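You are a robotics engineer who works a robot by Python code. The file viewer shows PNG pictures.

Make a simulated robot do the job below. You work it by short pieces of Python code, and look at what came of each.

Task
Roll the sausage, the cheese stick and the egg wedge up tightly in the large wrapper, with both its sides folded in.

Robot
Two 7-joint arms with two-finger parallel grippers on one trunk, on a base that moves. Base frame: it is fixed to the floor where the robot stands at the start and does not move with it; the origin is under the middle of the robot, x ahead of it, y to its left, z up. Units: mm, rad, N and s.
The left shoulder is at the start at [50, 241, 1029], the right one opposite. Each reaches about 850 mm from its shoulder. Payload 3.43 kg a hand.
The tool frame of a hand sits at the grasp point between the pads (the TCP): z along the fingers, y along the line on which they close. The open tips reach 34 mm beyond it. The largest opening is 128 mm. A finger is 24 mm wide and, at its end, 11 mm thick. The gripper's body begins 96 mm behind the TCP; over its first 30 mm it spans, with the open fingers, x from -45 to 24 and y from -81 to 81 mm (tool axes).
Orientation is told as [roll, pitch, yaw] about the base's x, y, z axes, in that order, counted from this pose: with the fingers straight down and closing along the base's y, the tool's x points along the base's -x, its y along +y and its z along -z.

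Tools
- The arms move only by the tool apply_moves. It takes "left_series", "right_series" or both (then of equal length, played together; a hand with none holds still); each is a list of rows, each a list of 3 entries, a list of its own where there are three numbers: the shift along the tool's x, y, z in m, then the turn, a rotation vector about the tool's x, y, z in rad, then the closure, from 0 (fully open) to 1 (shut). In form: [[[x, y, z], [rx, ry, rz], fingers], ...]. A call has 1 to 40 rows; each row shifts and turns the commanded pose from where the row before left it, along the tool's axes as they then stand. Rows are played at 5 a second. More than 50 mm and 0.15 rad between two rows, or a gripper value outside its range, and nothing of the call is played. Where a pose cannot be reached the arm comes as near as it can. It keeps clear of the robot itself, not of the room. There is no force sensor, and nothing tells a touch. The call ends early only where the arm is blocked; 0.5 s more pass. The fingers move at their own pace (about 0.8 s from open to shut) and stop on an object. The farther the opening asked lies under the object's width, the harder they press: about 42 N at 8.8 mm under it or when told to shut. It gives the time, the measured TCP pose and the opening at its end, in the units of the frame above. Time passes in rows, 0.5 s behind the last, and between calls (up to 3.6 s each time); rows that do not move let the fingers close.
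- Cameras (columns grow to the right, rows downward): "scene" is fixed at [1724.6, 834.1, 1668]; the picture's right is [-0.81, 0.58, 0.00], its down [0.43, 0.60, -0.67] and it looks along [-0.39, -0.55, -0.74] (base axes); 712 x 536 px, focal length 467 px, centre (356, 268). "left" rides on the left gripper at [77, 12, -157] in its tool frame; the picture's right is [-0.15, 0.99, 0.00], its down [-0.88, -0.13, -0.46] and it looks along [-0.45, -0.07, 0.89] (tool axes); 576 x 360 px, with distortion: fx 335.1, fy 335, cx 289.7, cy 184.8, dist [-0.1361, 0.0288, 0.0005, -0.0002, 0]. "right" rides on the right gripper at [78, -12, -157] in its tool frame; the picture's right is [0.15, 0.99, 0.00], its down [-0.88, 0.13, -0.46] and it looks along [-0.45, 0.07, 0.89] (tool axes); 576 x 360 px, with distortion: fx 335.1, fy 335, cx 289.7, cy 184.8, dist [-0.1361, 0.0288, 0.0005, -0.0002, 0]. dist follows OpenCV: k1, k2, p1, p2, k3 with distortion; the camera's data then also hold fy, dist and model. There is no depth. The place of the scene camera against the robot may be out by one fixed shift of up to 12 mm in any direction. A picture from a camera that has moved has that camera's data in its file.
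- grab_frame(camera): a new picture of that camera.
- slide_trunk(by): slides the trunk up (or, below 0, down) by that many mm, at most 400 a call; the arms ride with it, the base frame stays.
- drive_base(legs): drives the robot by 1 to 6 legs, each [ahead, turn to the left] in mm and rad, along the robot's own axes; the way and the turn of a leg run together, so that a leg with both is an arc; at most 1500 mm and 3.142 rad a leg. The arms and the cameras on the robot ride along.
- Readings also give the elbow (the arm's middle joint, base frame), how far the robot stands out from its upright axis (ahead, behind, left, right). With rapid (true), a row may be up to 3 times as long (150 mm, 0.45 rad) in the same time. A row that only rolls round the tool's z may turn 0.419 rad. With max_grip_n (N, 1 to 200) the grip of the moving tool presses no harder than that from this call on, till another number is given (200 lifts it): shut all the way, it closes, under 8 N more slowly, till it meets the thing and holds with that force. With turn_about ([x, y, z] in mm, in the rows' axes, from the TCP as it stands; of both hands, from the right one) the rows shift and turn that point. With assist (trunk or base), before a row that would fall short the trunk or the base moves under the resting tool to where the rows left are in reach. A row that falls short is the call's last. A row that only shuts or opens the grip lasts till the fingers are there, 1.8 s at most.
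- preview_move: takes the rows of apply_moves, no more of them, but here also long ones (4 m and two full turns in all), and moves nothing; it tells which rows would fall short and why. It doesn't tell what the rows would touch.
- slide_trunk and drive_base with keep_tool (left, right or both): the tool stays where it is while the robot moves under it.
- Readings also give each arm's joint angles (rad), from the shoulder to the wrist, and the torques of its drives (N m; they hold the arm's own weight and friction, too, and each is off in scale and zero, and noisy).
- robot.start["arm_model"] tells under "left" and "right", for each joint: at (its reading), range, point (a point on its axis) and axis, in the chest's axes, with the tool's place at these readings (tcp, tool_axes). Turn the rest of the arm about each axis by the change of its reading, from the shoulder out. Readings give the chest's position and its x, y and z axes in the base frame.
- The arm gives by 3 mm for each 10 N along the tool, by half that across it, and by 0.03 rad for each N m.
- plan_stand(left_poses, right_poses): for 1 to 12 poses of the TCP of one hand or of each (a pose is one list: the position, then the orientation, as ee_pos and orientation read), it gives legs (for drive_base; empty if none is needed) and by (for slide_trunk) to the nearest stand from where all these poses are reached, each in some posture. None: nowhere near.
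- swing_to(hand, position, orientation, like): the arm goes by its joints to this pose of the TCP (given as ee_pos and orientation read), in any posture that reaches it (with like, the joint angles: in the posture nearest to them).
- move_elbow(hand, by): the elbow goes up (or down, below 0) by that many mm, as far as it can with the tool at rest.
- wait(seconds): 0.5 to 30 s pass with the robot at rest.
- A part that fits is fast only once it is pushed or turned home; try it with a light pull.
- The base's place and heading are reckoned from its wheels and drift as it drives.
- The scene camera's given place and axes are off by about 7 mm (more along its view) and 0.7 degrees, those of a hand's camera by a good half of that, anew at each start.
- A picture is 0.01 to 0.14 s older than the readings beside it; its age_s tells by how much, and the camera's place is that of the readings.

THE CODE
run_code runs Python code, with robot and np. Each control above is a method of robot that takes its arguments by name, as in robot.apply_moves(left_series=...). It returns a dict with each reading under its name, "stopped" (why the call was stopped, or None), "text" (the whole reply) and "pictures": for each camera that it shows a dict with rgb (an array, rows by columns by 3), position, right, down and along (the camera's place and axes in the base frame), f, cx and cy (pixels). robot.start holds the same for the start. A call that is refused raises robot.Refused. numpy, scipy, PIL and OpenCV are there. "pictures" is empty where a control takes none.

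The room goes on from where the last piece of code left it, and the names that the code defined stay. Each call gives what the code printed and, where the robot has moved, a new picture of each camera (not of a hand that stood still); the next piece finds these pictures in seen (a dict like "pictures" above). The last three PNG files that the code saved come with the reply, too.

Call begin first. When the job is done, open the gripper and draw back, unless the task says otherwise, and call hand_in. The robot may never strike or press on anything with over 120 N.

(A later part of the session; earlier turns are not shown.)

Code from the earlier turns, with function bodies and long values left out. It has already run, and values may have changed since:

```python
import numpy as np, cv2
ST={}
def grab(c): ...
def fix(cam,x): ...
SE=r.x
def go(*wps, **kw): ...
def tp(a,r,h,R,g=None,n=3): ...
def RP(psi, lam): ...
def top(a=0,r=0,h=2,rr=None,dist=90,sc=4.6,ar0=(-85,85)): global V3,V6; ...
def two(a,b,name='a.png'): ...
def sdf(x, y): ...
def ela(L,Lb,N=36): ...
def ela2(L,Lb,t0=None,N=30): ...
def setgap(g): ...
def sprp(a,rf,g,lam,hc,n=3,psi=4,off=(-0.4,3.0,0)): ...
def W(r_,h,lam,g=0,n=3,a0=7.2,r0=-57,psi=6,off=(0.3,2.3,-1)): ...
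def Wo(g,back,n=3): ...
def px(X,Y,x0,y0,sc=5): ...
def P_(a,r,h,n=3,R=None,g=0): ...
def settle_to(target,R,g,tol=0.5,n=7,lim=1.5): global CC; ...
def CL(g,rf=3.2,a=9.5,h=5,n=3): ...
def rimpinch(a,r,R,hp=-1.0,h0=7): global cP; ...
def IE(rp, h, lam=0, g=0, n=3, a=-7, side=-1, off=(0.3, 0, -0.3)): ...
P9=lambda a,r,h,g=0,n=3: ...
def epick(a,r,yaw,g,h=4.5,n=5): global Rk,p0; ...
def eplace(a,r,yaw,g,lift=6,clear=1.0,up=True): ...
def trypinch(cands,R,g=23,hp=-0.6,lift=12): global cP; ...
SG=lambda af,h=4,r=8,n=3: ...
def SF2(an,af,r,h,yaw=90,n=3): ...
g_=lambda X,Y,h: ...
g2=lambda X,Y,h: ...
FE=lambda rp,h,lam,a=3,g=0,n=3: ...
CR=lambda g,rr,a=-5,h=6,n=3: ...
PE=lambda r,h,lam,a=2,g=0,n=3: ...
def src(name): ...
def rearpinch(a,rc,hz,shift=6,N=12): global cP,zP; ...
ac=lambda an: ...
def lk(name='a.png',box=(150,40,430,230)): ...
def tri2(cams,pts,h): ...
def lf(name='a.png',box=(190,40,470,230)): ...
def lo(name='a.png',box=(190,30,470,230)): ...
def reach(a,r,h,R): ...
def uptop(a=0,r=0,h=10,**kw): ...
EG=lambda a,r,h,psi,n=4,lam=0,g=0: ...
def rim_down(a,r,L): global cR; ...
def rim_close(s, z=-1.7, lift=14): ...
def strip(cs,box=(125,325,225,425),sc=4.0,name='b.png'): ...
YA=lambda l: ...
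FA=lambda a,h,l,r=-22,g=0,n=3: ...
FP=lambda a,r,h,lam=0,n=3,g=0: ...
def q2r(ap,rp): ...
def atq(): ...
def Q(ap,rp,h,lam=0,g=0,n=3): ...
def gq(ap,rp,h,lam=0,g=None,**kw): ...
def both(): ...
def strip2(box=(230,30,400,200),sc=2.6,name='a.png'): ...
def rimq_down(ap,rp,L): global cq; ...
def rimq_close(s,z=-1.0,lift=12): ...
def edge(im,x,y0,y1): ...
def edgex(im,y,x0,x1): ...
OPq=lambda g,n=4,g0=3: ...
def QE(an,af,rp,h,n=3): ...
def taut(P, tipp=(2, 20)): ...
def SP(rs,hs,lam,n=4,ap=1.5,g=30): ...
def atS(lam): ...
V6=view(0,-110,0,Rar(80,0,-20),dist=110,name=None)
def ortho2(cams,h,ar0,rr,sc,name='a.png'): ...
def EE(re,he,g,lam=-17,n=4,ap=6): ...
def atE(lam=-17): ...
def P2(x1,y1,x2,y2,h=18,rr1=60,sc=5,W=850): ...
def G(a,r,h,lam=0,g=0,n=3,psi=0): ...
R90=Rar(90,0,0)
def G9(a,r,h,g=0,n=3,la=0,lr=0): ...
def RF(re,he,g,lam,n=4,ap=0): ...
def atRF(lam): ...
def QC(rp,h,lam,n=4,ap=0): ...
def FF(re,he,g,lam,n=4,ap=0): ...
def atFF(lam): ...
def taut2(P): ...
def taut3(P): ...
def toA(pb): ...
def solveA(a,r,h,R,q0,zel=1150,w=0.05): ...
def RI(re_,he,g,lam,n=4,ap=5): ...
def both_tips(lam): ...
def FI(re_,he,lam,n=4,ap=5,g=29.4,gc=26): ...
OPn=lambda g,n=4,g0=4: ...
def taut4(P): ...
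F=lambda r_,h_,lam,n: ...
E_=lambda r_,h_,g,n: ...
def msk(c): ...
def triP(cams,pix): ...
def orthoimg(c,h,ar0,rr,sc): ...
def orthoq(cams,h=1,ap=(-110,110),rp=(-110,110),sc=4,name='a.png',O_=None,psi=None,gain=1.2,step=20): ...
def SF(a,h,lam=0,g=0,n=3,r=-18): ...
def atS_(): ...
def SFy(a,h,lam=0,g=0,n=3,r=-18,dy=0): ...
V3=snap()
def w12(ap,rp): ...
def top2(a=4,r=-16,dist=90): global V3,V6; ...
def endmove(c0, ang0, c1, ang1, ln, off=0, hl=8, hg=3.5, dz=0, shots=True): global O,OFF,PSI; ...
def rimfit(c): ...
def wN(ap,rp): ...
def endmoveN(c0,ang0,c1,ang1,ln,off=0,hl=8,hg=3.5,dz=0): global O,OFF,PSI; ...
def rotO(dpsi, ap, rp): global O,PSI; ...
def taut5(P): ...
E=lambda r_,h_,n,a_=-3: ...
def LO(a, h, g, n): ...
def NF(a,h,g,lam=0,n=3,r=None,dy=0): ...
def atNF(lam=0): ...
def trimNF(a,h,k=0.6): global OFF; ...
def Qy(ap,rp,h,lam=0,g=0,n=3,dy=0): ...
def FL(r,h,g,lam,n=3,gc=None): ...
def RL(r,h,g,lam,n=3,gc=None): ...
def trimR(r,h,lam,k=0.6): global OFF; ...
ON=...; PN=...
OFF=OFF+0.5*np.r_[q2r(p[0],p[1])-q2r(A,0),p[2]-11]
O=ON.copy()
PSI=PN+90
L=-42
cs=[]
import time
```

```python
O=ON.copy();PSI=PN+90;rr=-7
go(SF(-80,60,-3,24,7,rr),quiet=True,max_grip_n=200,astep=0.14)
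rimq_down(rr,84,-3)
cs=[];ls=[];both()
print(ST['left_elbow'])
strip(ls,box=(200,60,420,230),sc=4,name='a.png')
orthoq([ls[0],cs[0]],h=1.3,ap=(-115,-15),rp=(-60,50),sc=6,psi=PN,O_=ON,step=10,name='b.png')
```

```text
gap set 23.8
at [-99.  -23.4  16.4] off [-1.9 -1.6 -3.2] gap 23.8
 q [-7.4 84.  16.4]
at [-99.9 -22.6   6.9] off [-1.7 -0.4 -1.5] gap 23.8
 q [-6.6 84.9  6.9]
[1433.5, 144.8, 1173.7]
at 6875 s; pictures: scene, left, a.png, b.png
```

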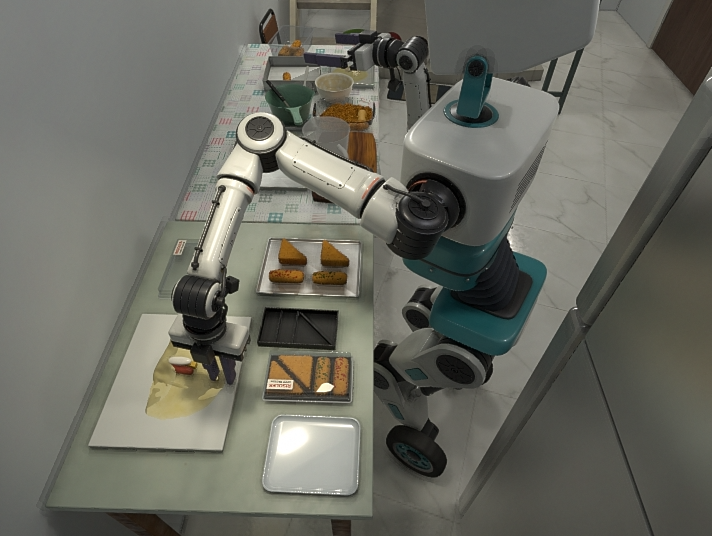

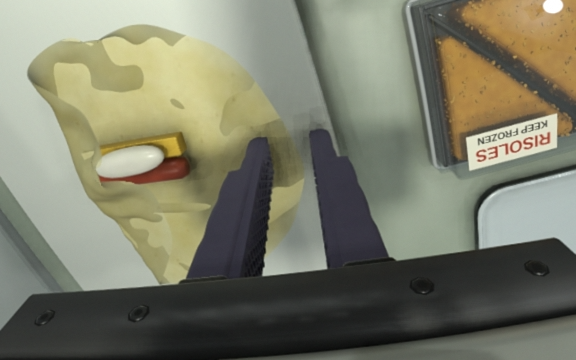

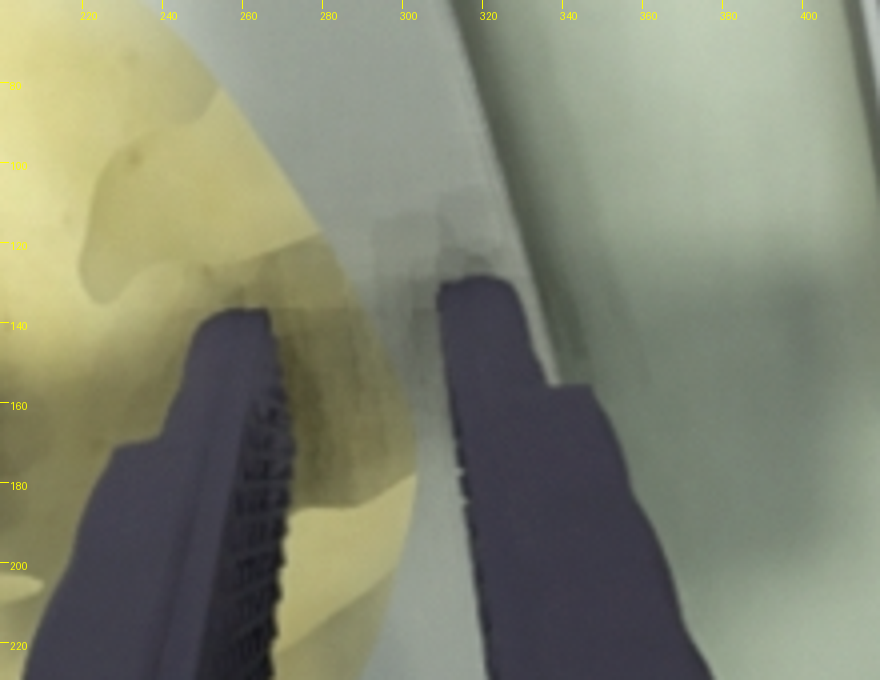

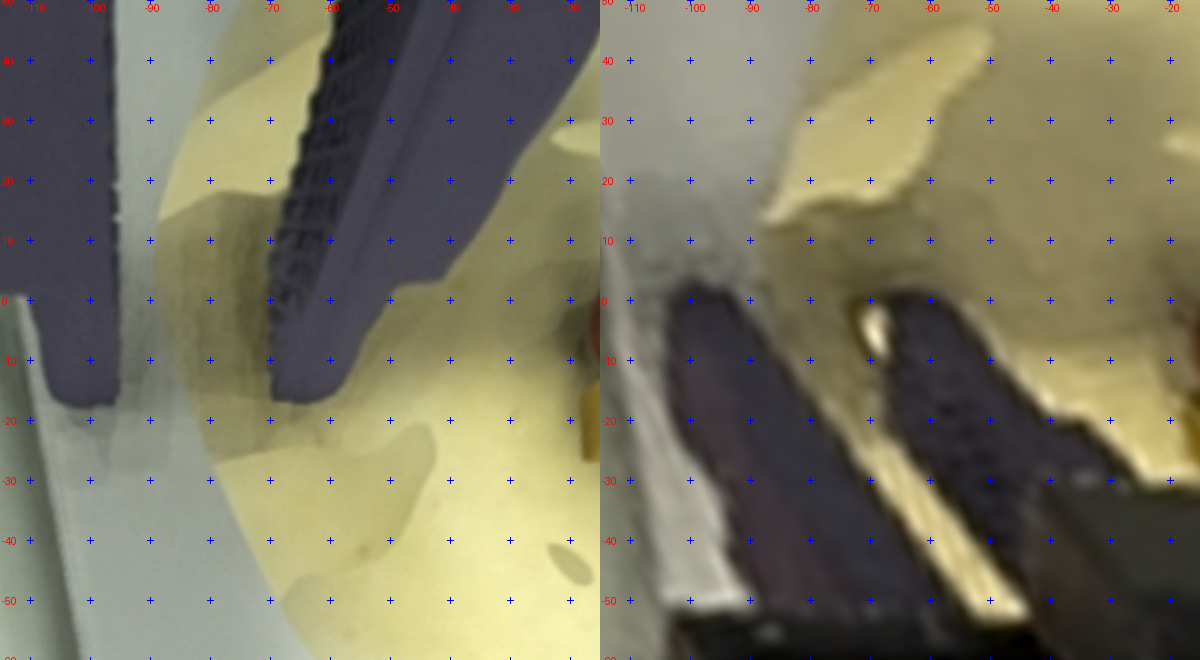

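```python
cs=[];ls=[]
rimq_close(-1,z=-2);both()
strip(ls,box=(160,60,400,230),sc=4,name='a.png')
orthoq([ls[0],cs[0]],h=5,ap=(-105,45),rp=(-60,50),sc=5,psi=PN,O_=ON,step=10,name='b.png')
```

```text
down [-7.  83.5 -0. ]
shut [-7.6 76.2 -0.2] 1.7
up [-7.  73.5 11.4] 1.7
at 6883 s; pictures: scene, left, a.png, b.png
```

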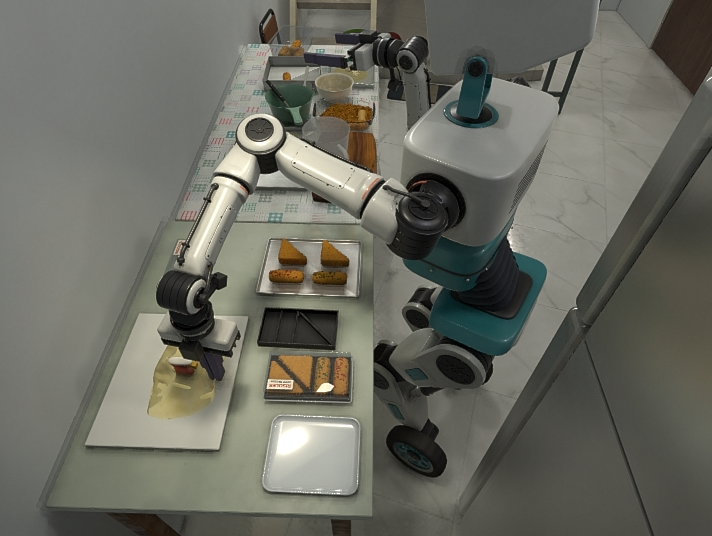

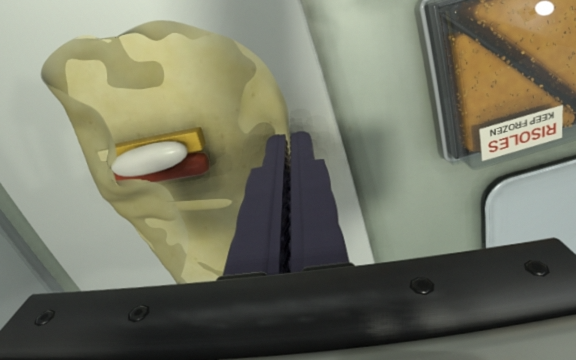

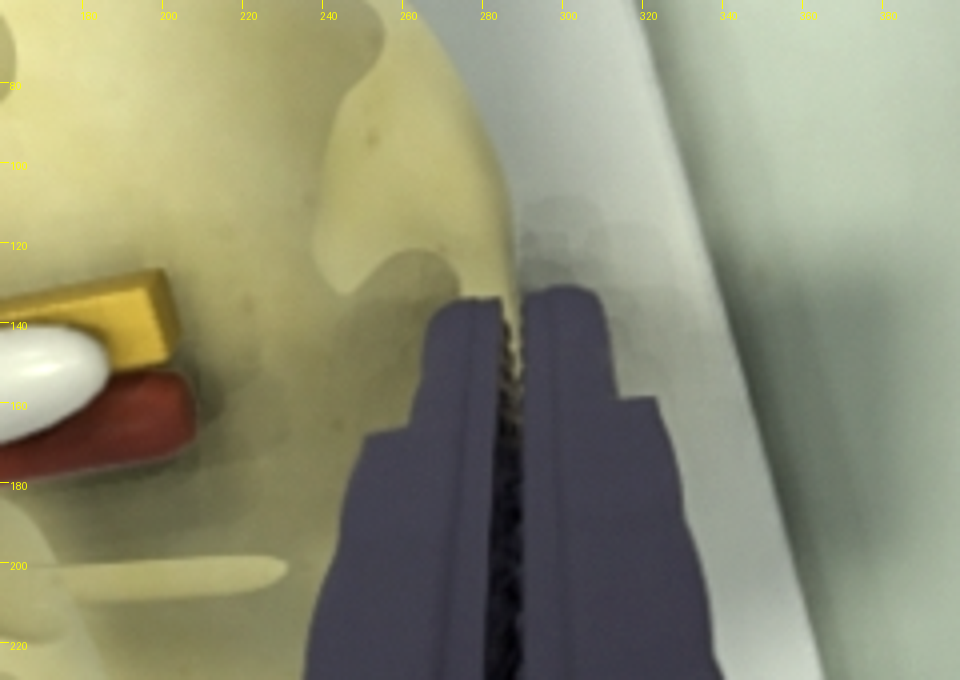

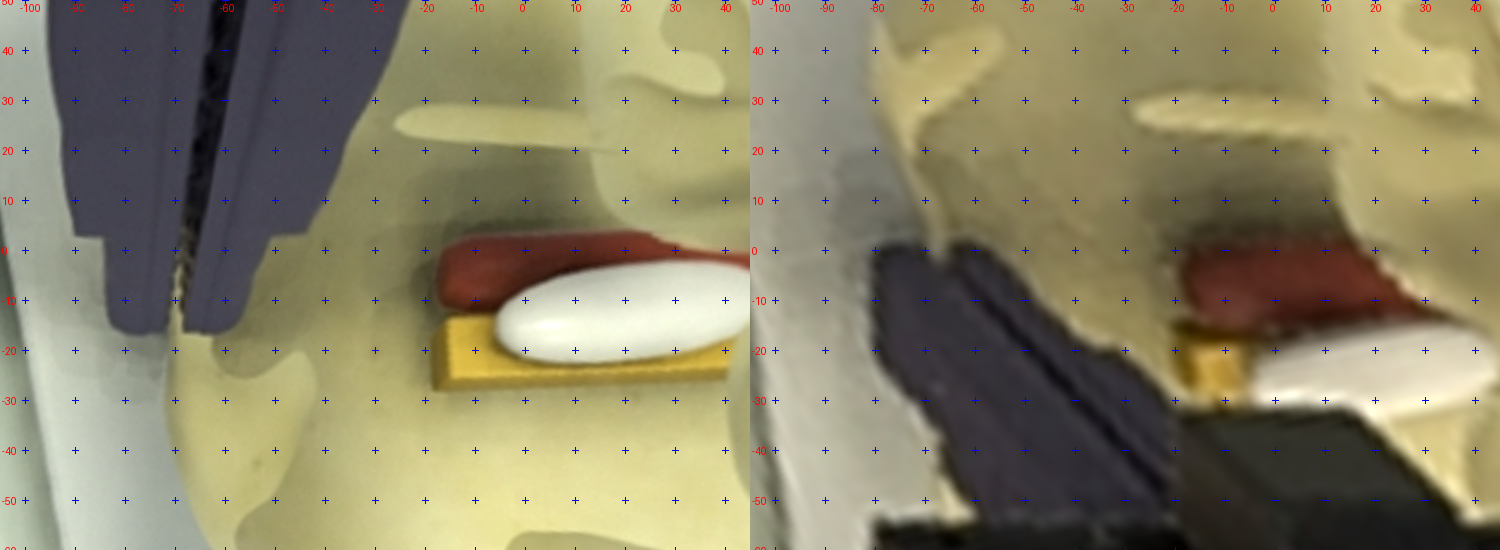

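```python
cs=[];ls=[];rr=-7
go(SFy(-68,26,3,0,3,rr),SFy(-57,41,7,0,3,rr),SFy(-42,50.5,11,0,3,rr),quiet=True,max_grip_n=15);p=atS_();print(np.round(p,1));both()
OFF=OFF+0.6*np.r_[q2r(p[1],-p[0])-q2r(rr,42),p[2]-50.5]
go(SFy(-26,54,14,0,3,rr),SFy(-11,52,17,0,3,rr-0.5),quiet=True);p=atS_();print(np.round(p,1));both()
OFF=OFF+0.6*np.r_[q2r(p[1],-p[0])-q2r(rr-0.5,11),p[2]-52]
go(SFy(2,46,17,0,4,rr-1),quiet=True);p=atS_();print(np.round(p,1));both()
OFF=OFF+0.5*np.r_[q2r(p[1],-p[0])-q2r(rr-1,-2),p[2]-46]
go(SFy(11,39,17,0,4,rr-1.5),quiet=True);print(np.round(atS_(),1));both()
strip(ls,box=(190,0,410,250),sc=2.05,name='a.png');strip(cs,box=(130,320,240,425),name='b.png',sc=4)
orthoq(ls[1:],h=10,ap=(-60,70),rp=(-100,40),sc=4.6,psi=PN,O_=ON,step=10,name='c.png')
```

```text
[-42.2  -5.2  50.3   1.7]
[-11.2  -8.7  51.    1.7]
[ 1.  -8.7 46.6  1.7]
[12.  -8.8 38.7  1.7]
at 6889 s; pictures: scene, left, a.png, b.png, c.png
```

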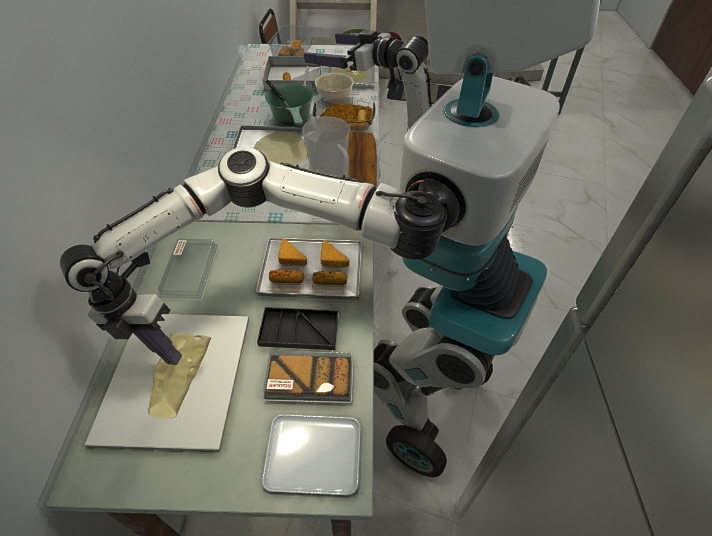

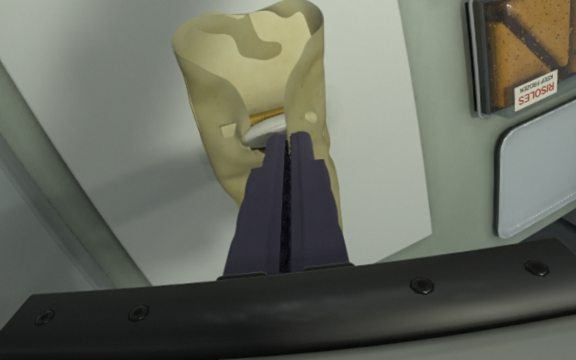

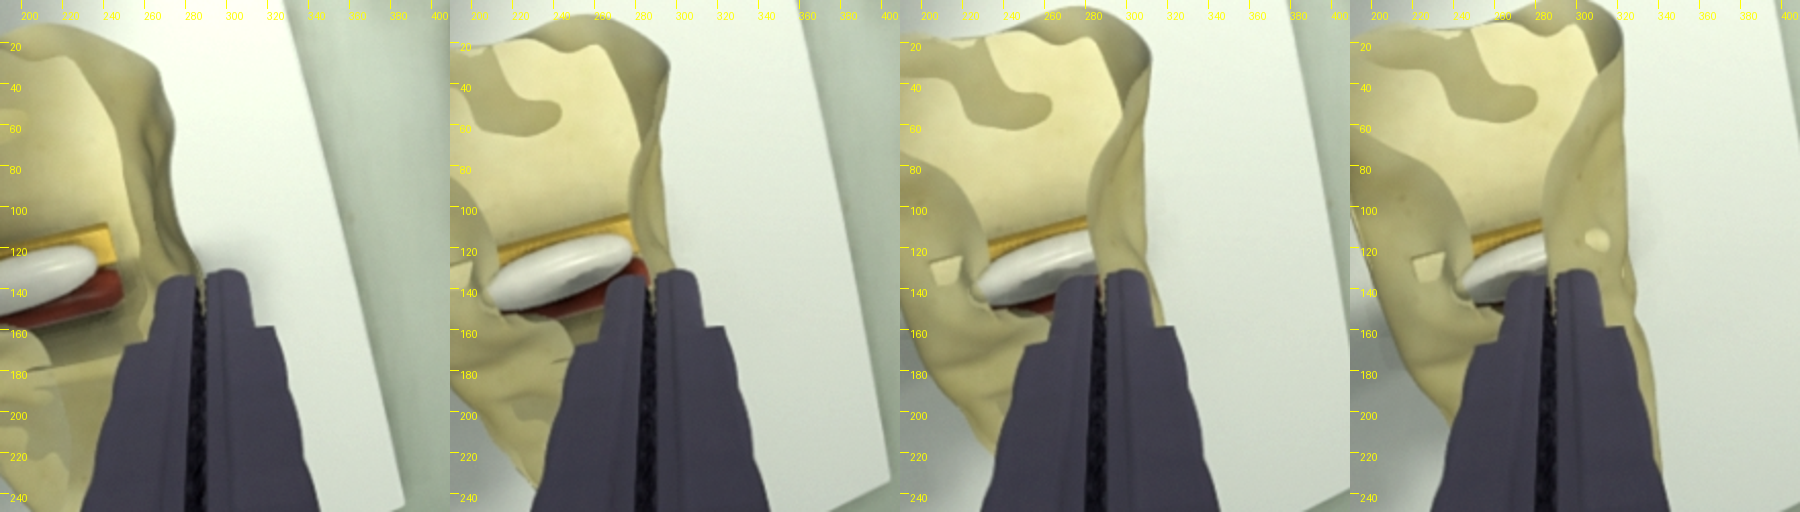

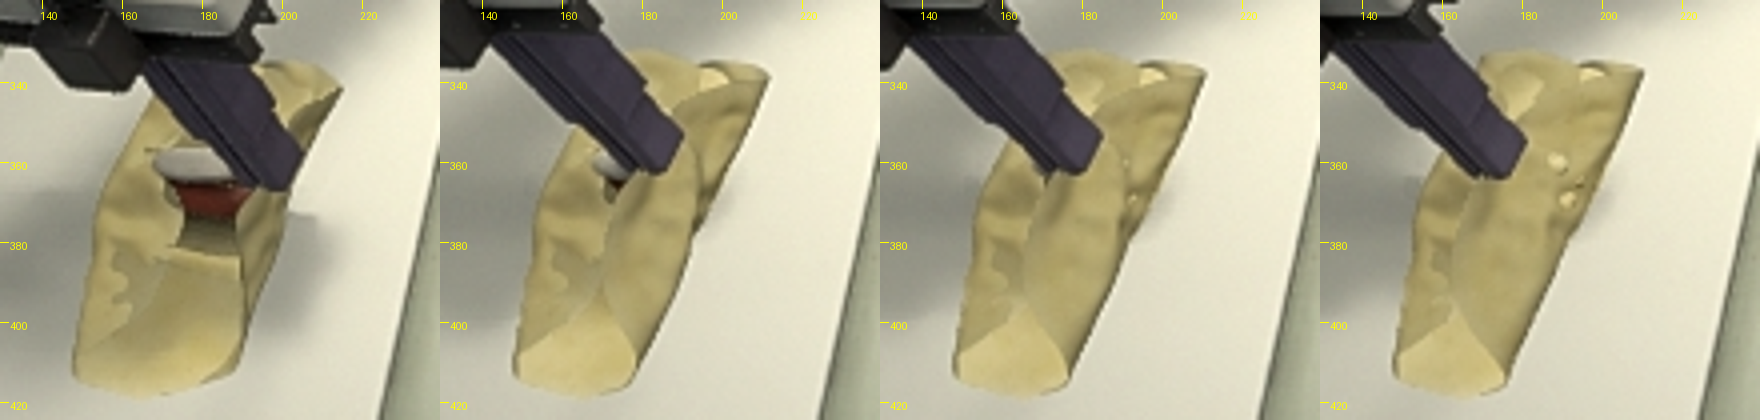

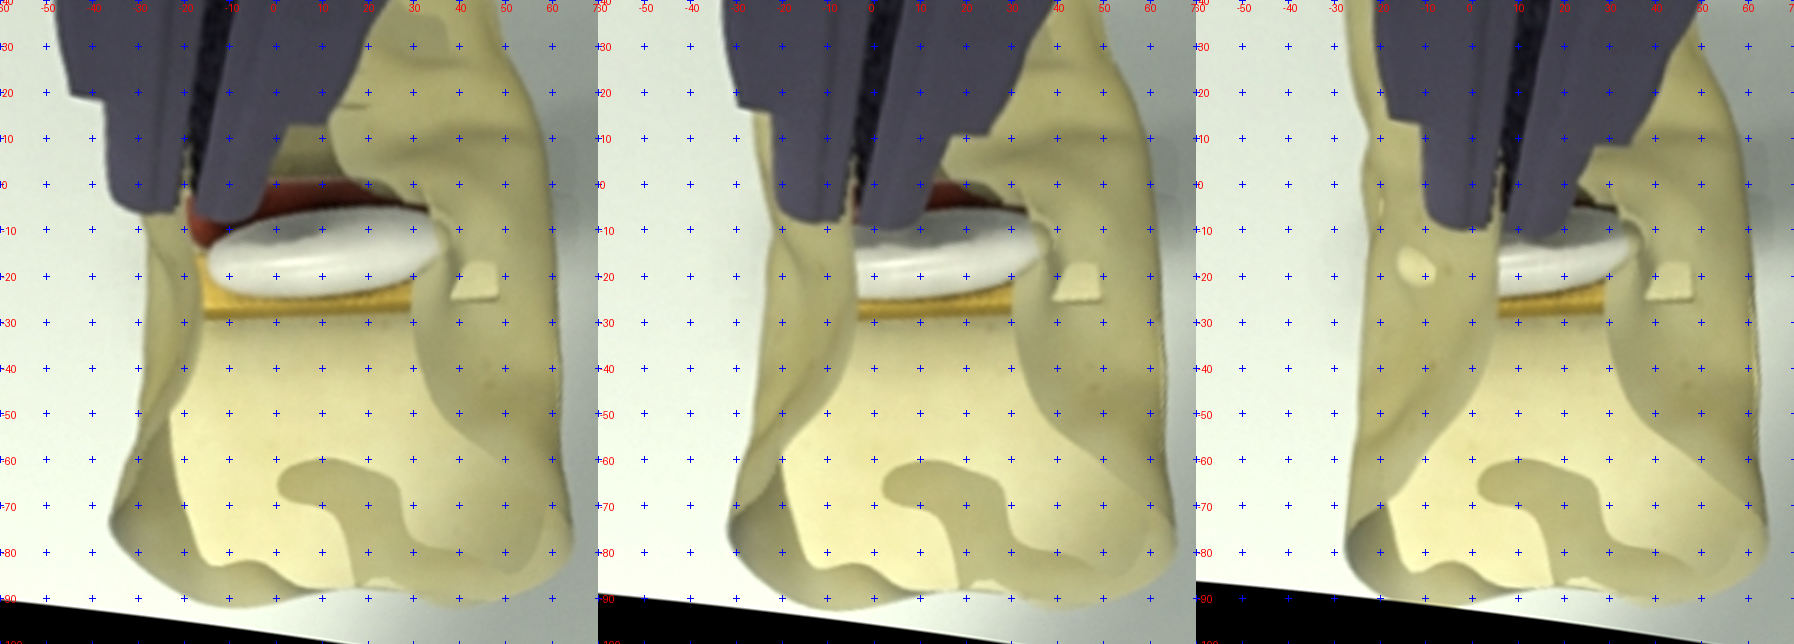

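```python
def FF(a,h,g,lam=0,n=3,r=None,dy=0):
    l=np.radians(lam);return SFy(a-g/2*np.cos(l),h+g/2*np.sin(l),lam,g,n,rr if r is None else r,dy)
cs=[];ls=[];rr=-9;L=17
p=atS_();OFF=OFF+0.5*np.r_[q2r(p[1],-p[0])-q2r(-8.5,-11),p[2]-39]
go(SFy(15.5,34,L,0,3,rr),SFy(18,30.3,L,0,3,rr),quiet=True,max_grip_n=15);print(np.round(atS_(),1));both()
go(FF(19,30.3,9,L,3),FF(19,30.3,9,L,3),quiet=True,max_grip_n=200);print(np.round(atS_(),1));both()
go(FF(23,33,9,L,3),FF(28,39,9,L,3),quiet=True);both()
go(FF(31,58,9,L,4),quiet=True);both()
strip(ls,box=(190,0,410,250),sc=2.05,name='c.png')
go(tp(*wN(10,-10),80,RP(PN+90,0),40,5),quiet=True,astep=0.14)
top2(-6,-22);orthoq([V3,V6],h=10,ap=(-70,85),rp=(-100,105),sc=4.5,psi=PN,O_=ON,step=10)
orthoq([V3,V6,fix(grab('scene'),SE)],h=20,ap=(-40,75),rp=(-55,40),sc=5.4,psi=PN,O_=ON,step=10,name='b.png');print(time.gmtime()[3:5])
```

```text
[18.1 -8.1 30.9  1.7]
[15.5 -9.6 31.6  9.5]
(13, 4)
at 6902 s; pictures: scene, left, c.png, a.png, b.png
```

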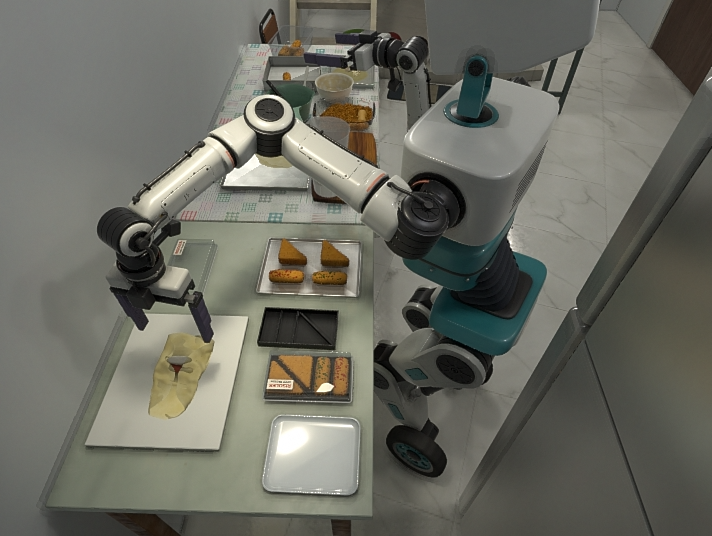

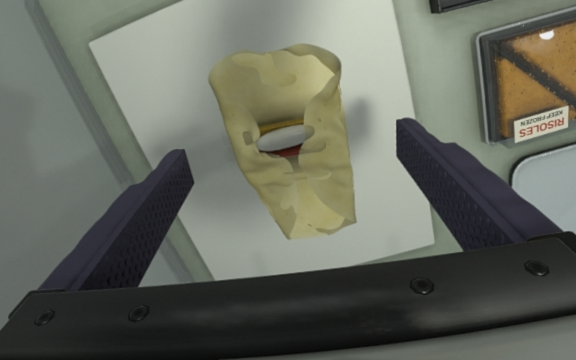

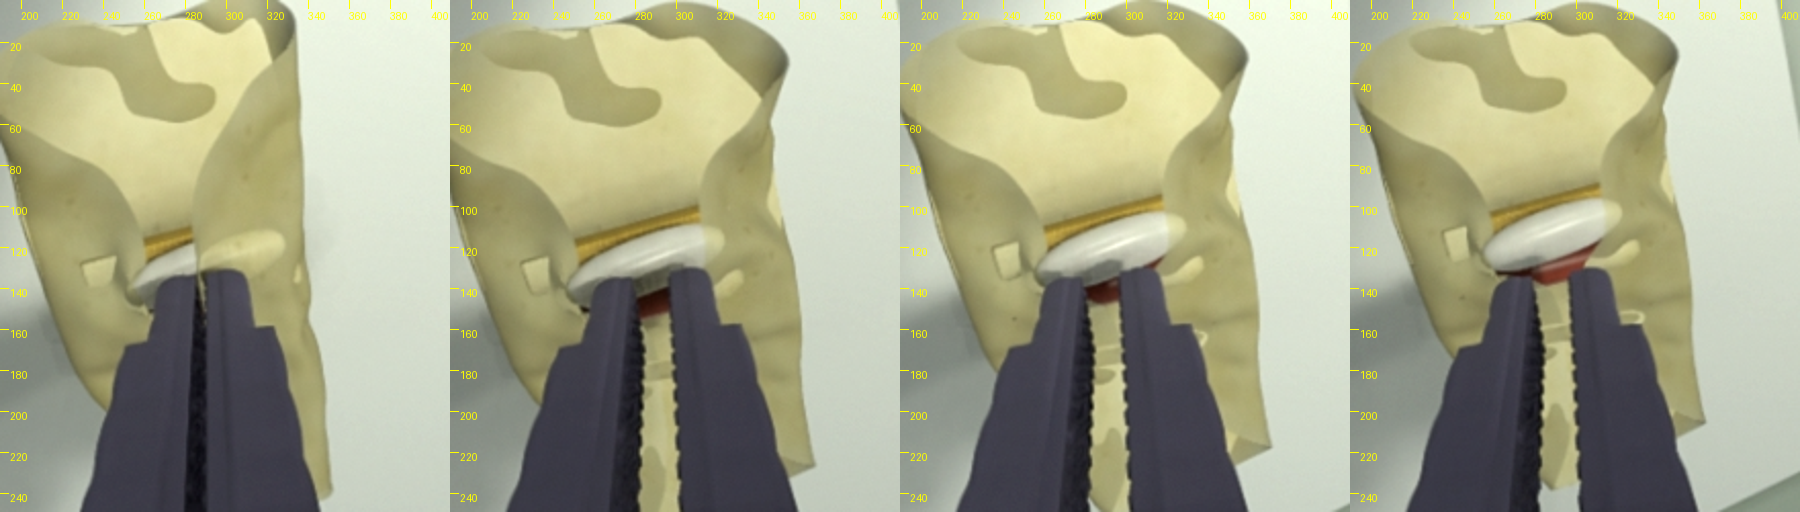

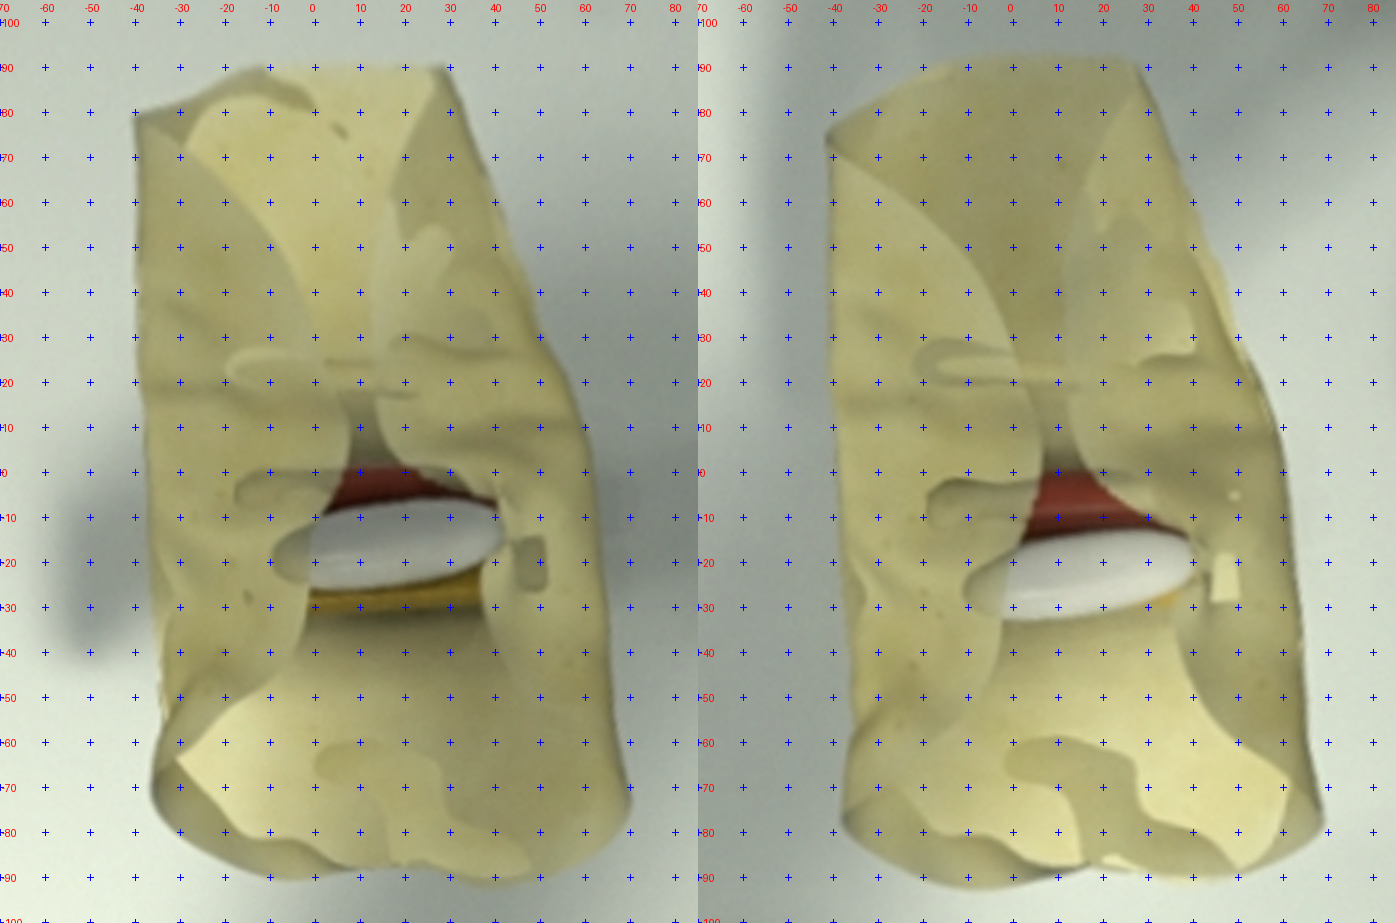

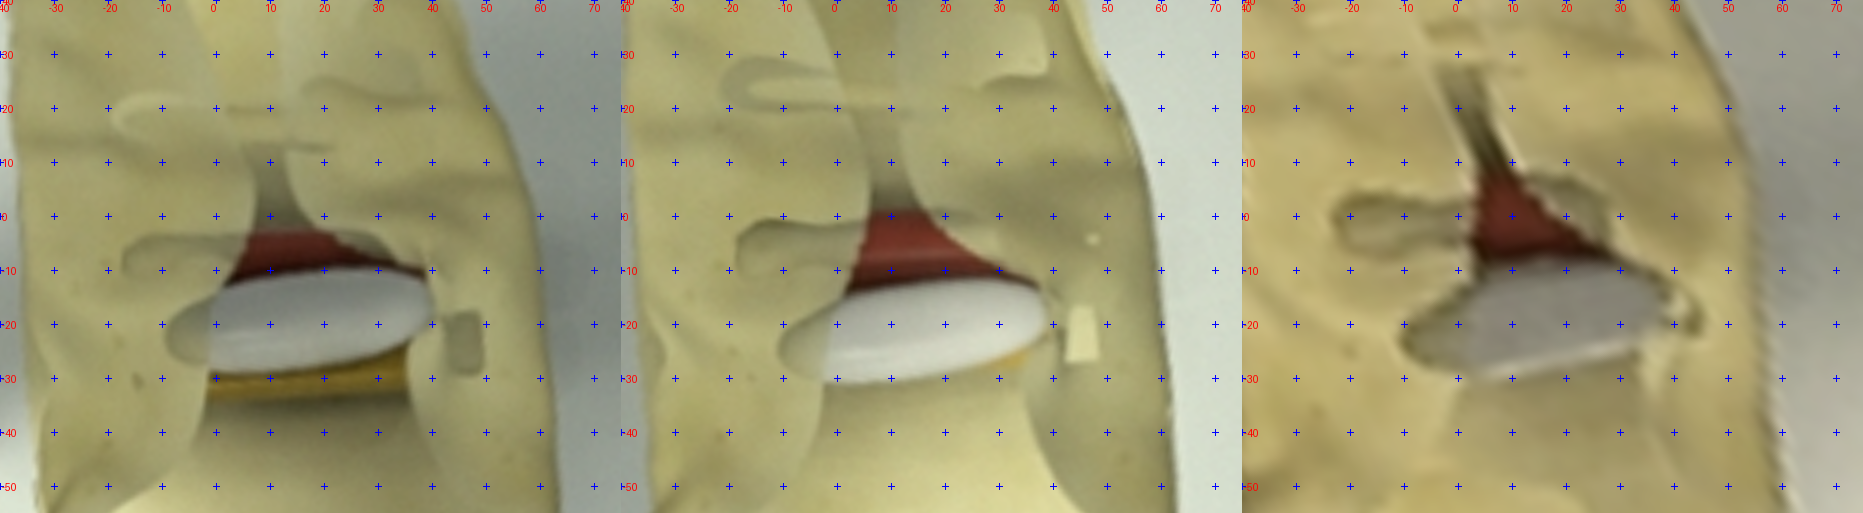

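```python
O=ON.copy();PSI=PN;A=15
x=q2r(A,-88)
go(tp(x[0],x[1],95,R90,38,5),quiet=True,max_grip_n=200,astep=0.14)
go(tp(x[0],x[1],60,RP(PSI,3),24,7),quiet=True,astep=0.14);print(ST['left_elbow'])
setgap(23)
gq(A,-89,30,3,23,n=3,it=2)
cs=[];ls=[];both()
gq(A,-89,15,3,23,n=3,it=2);both()
strip(ls,box=(200,40,400,230),sc=4,name='a.png');strip(cs,box=(140,305,240,385),name='b.png',sc=8)
orthoq(ls,h=3,ap=(-45,75),rp=(-115,-25),sc=6,psi=PN,O_=ON,step=10,name='c.png')
```

```text
[1376.2, 134.7, 1210.6]
gap set 23.6
at [   1.5 -104.7   29.4] off [-1.1  0.1 -1.6] gap 23.6
 q [ 16.5 -88.7  29.4]
at [   0.3 -104.7   15.4] off [-0.8  0.4 -1.2] gap 23.6
 q [ 15.3 -88.7  15.4]
at 6909 s; pictures: scene, left, a.png, b.png, c.png
```

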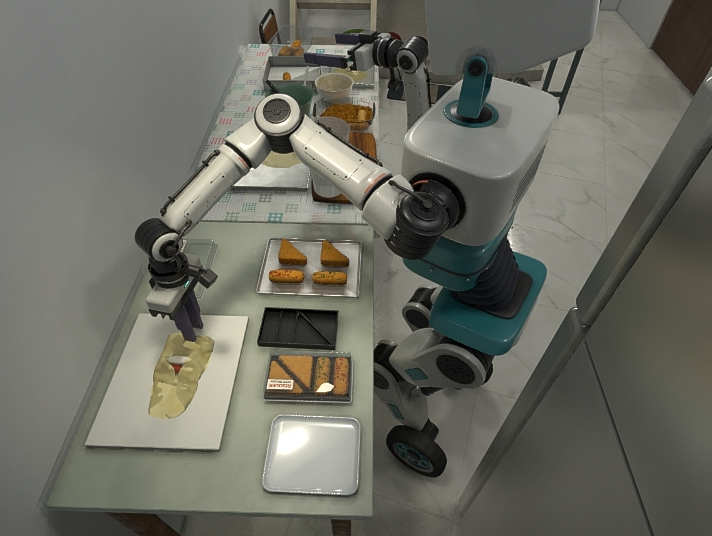

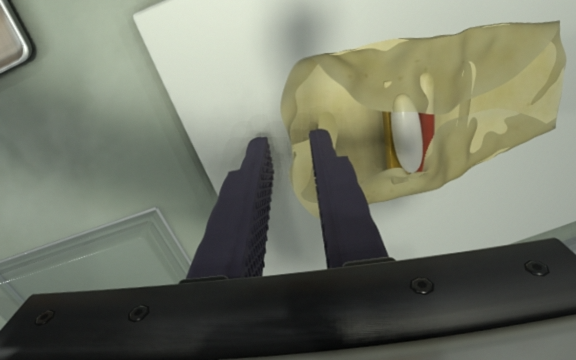

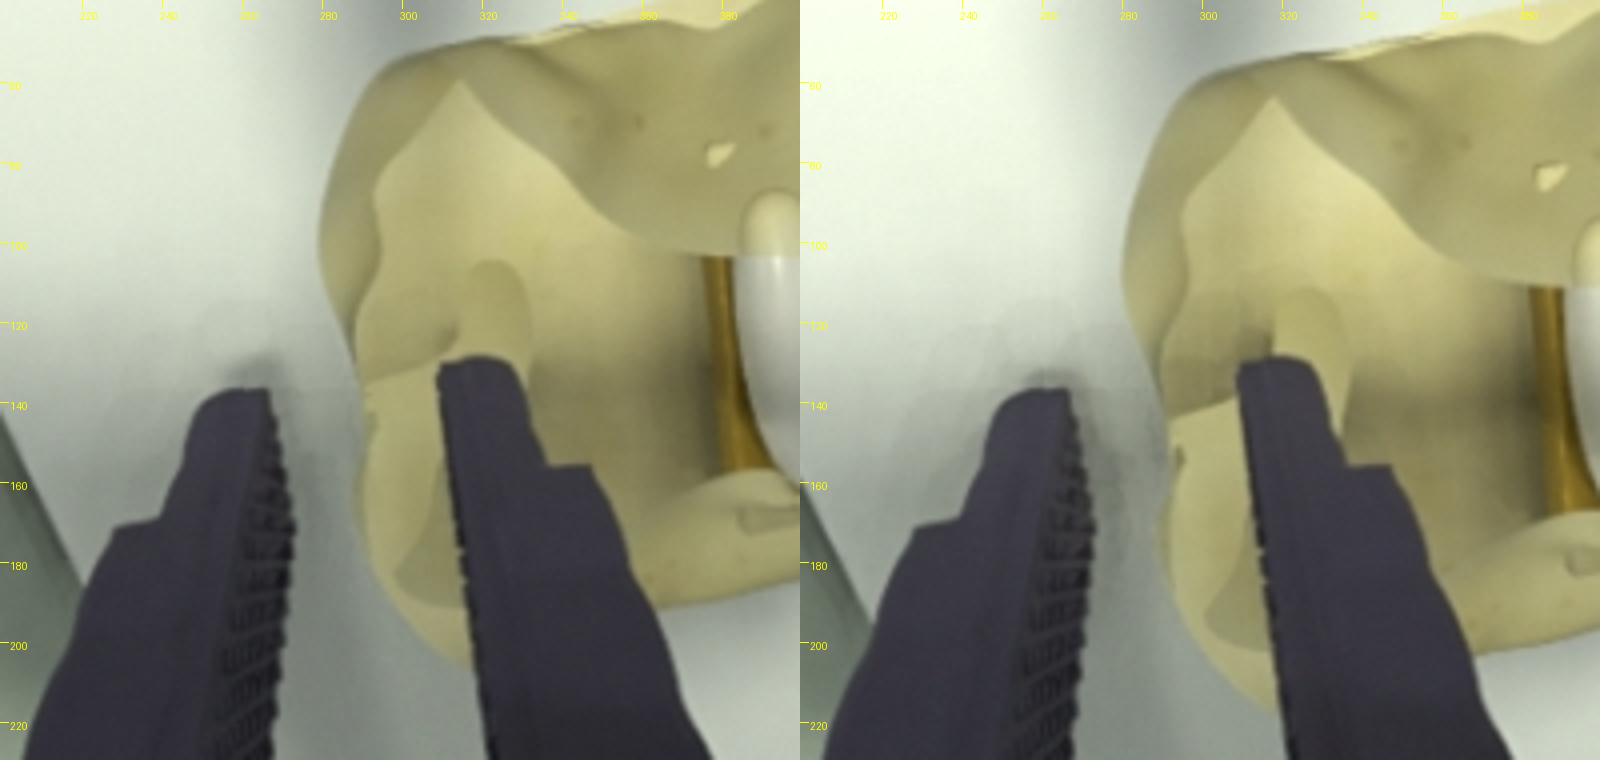

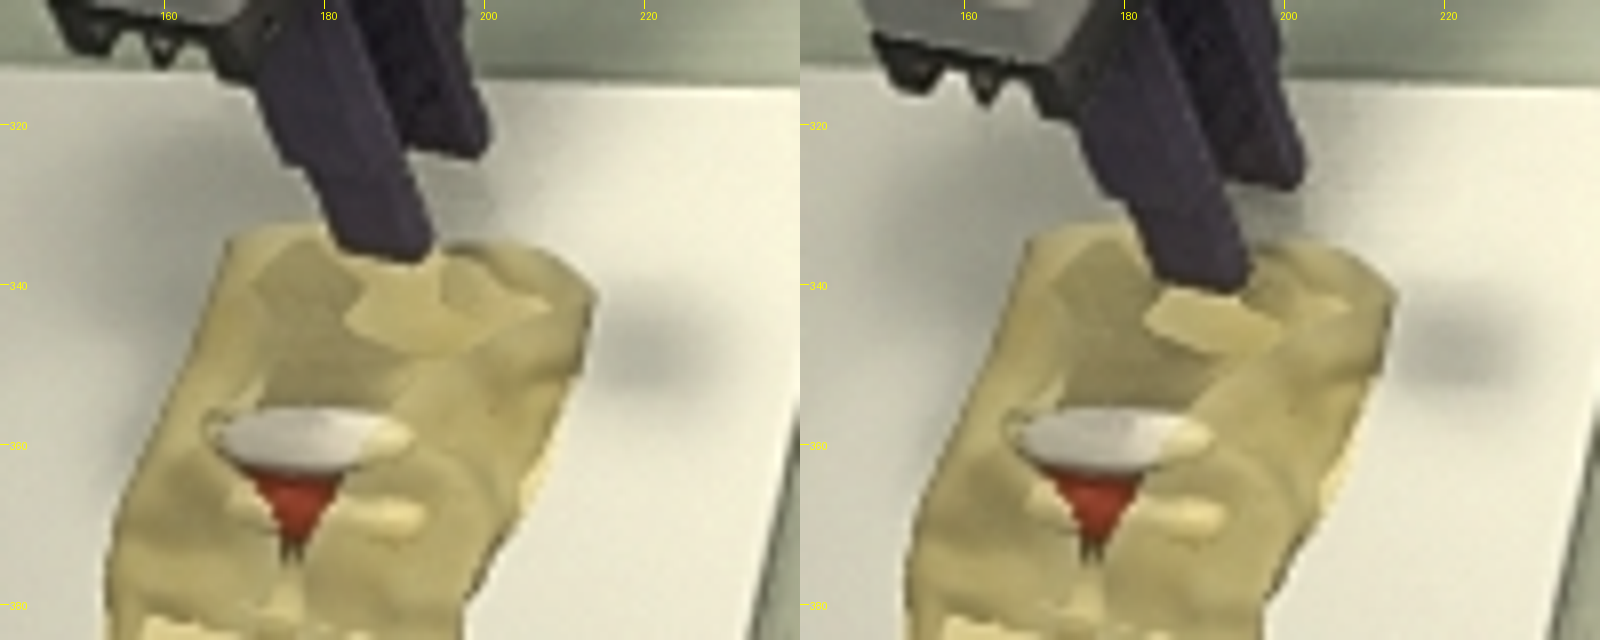

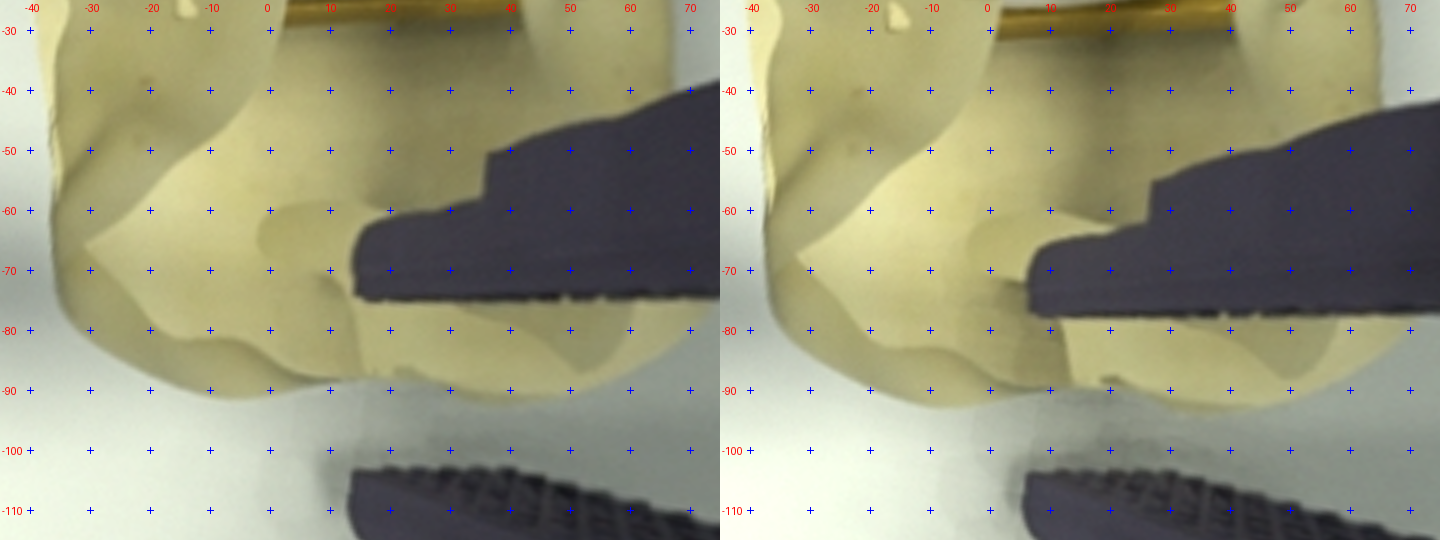

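```python
cs=[];ls=[];A=17
go(Q(A,-91,9,3,23,3),quiet=True);p=atq();print(p);OFF=OFF+0.6*np.r_[q2r(p[0],p[1])-q2r(A,-91),p[2]-9]
go(Q(A,-93,2.4,3,23,3),quiet=True);print(atq());both()
go(Q(A,-89,2.2,3,15,3),Q(A,-88,2.0,3,13,2),quiet=True,max_grip_n=15)
go(Q(A,-85,1.8,2,6,3),quiet=True,max_grip_n=15);both()
go(Q(A,-82.5,1.6,2,0,3),Q(A,-82.5,1.6,2,0,3),quiet=True,max_grip_n=15);print(atq(),ST['left_finger_gap']);both()
go(Q(A,-80,12,0,0,3),quiet=True);print(atq(),ST['left_finger_gap']);both()
strip(ls,box=(220,40,420,230),sc=2.3,name='a.png');strip(cs,box=(140,305,240,385),name='b.png',sc=4.5)
```

```text
[ 15.9 -91.4   7.3]
[ 17.7 -93.4   3.1]
[ 17.1 -82.9   3.3] 2.3
[ 17.2 -80.3  13.5] 2.3
at 6917 s; pictures: scene, left, a.png, b.png
```

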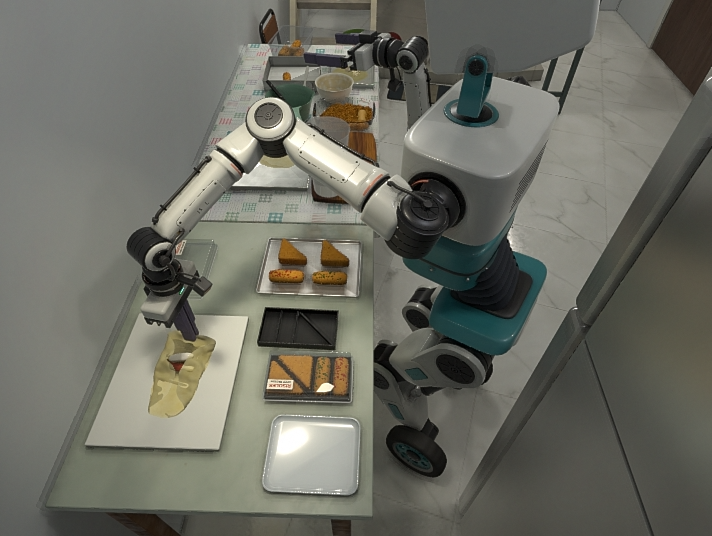

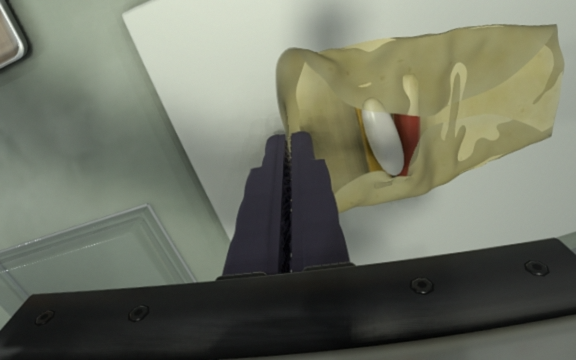

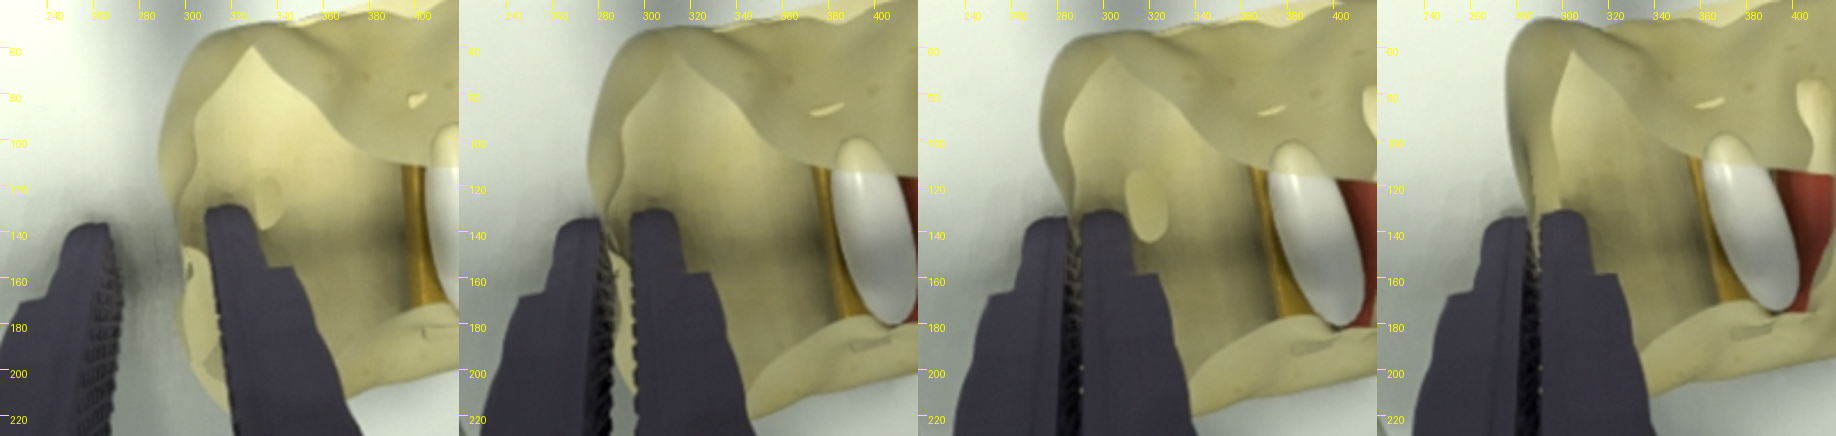

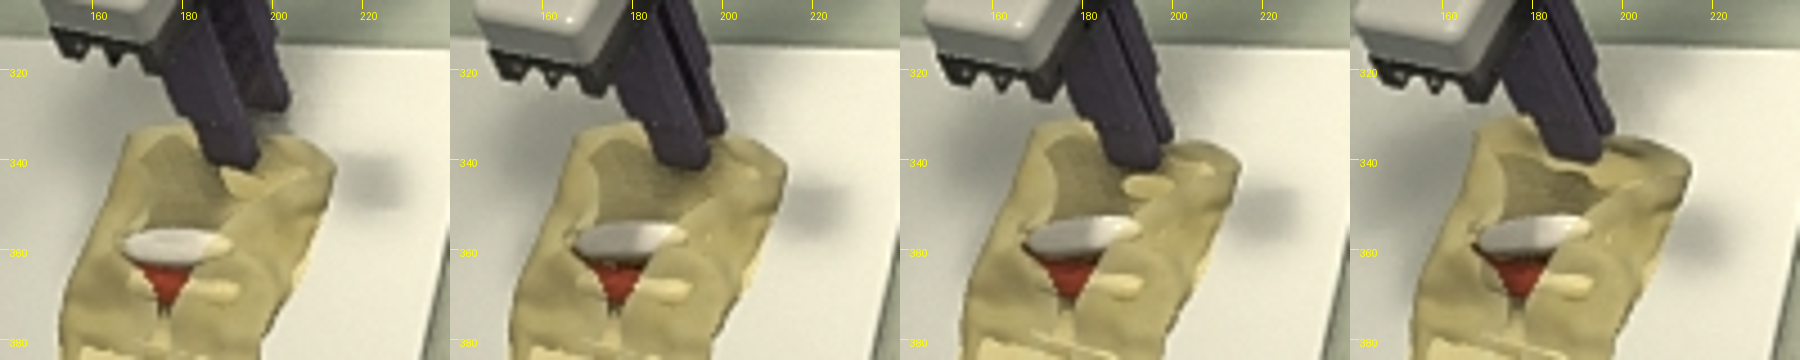

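```python
orthoq([ls[0],ls[1],ls[3]],h=16,ap=(-45,75),rp=(-95,25),sc=5.2,psi=PN,O_=ON,step=10,name='a.png')
orthoq([cs[0],cs[1],cs[3]],h=16,ap=(-45,75),rp=(-95,25),sc=5.2,psi=PN,O_=ON,step=10,name='b.png');print(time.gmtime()[3:5])
```

```text
(13, 6)
at 6917 s; pictures: a.png, b.png
```

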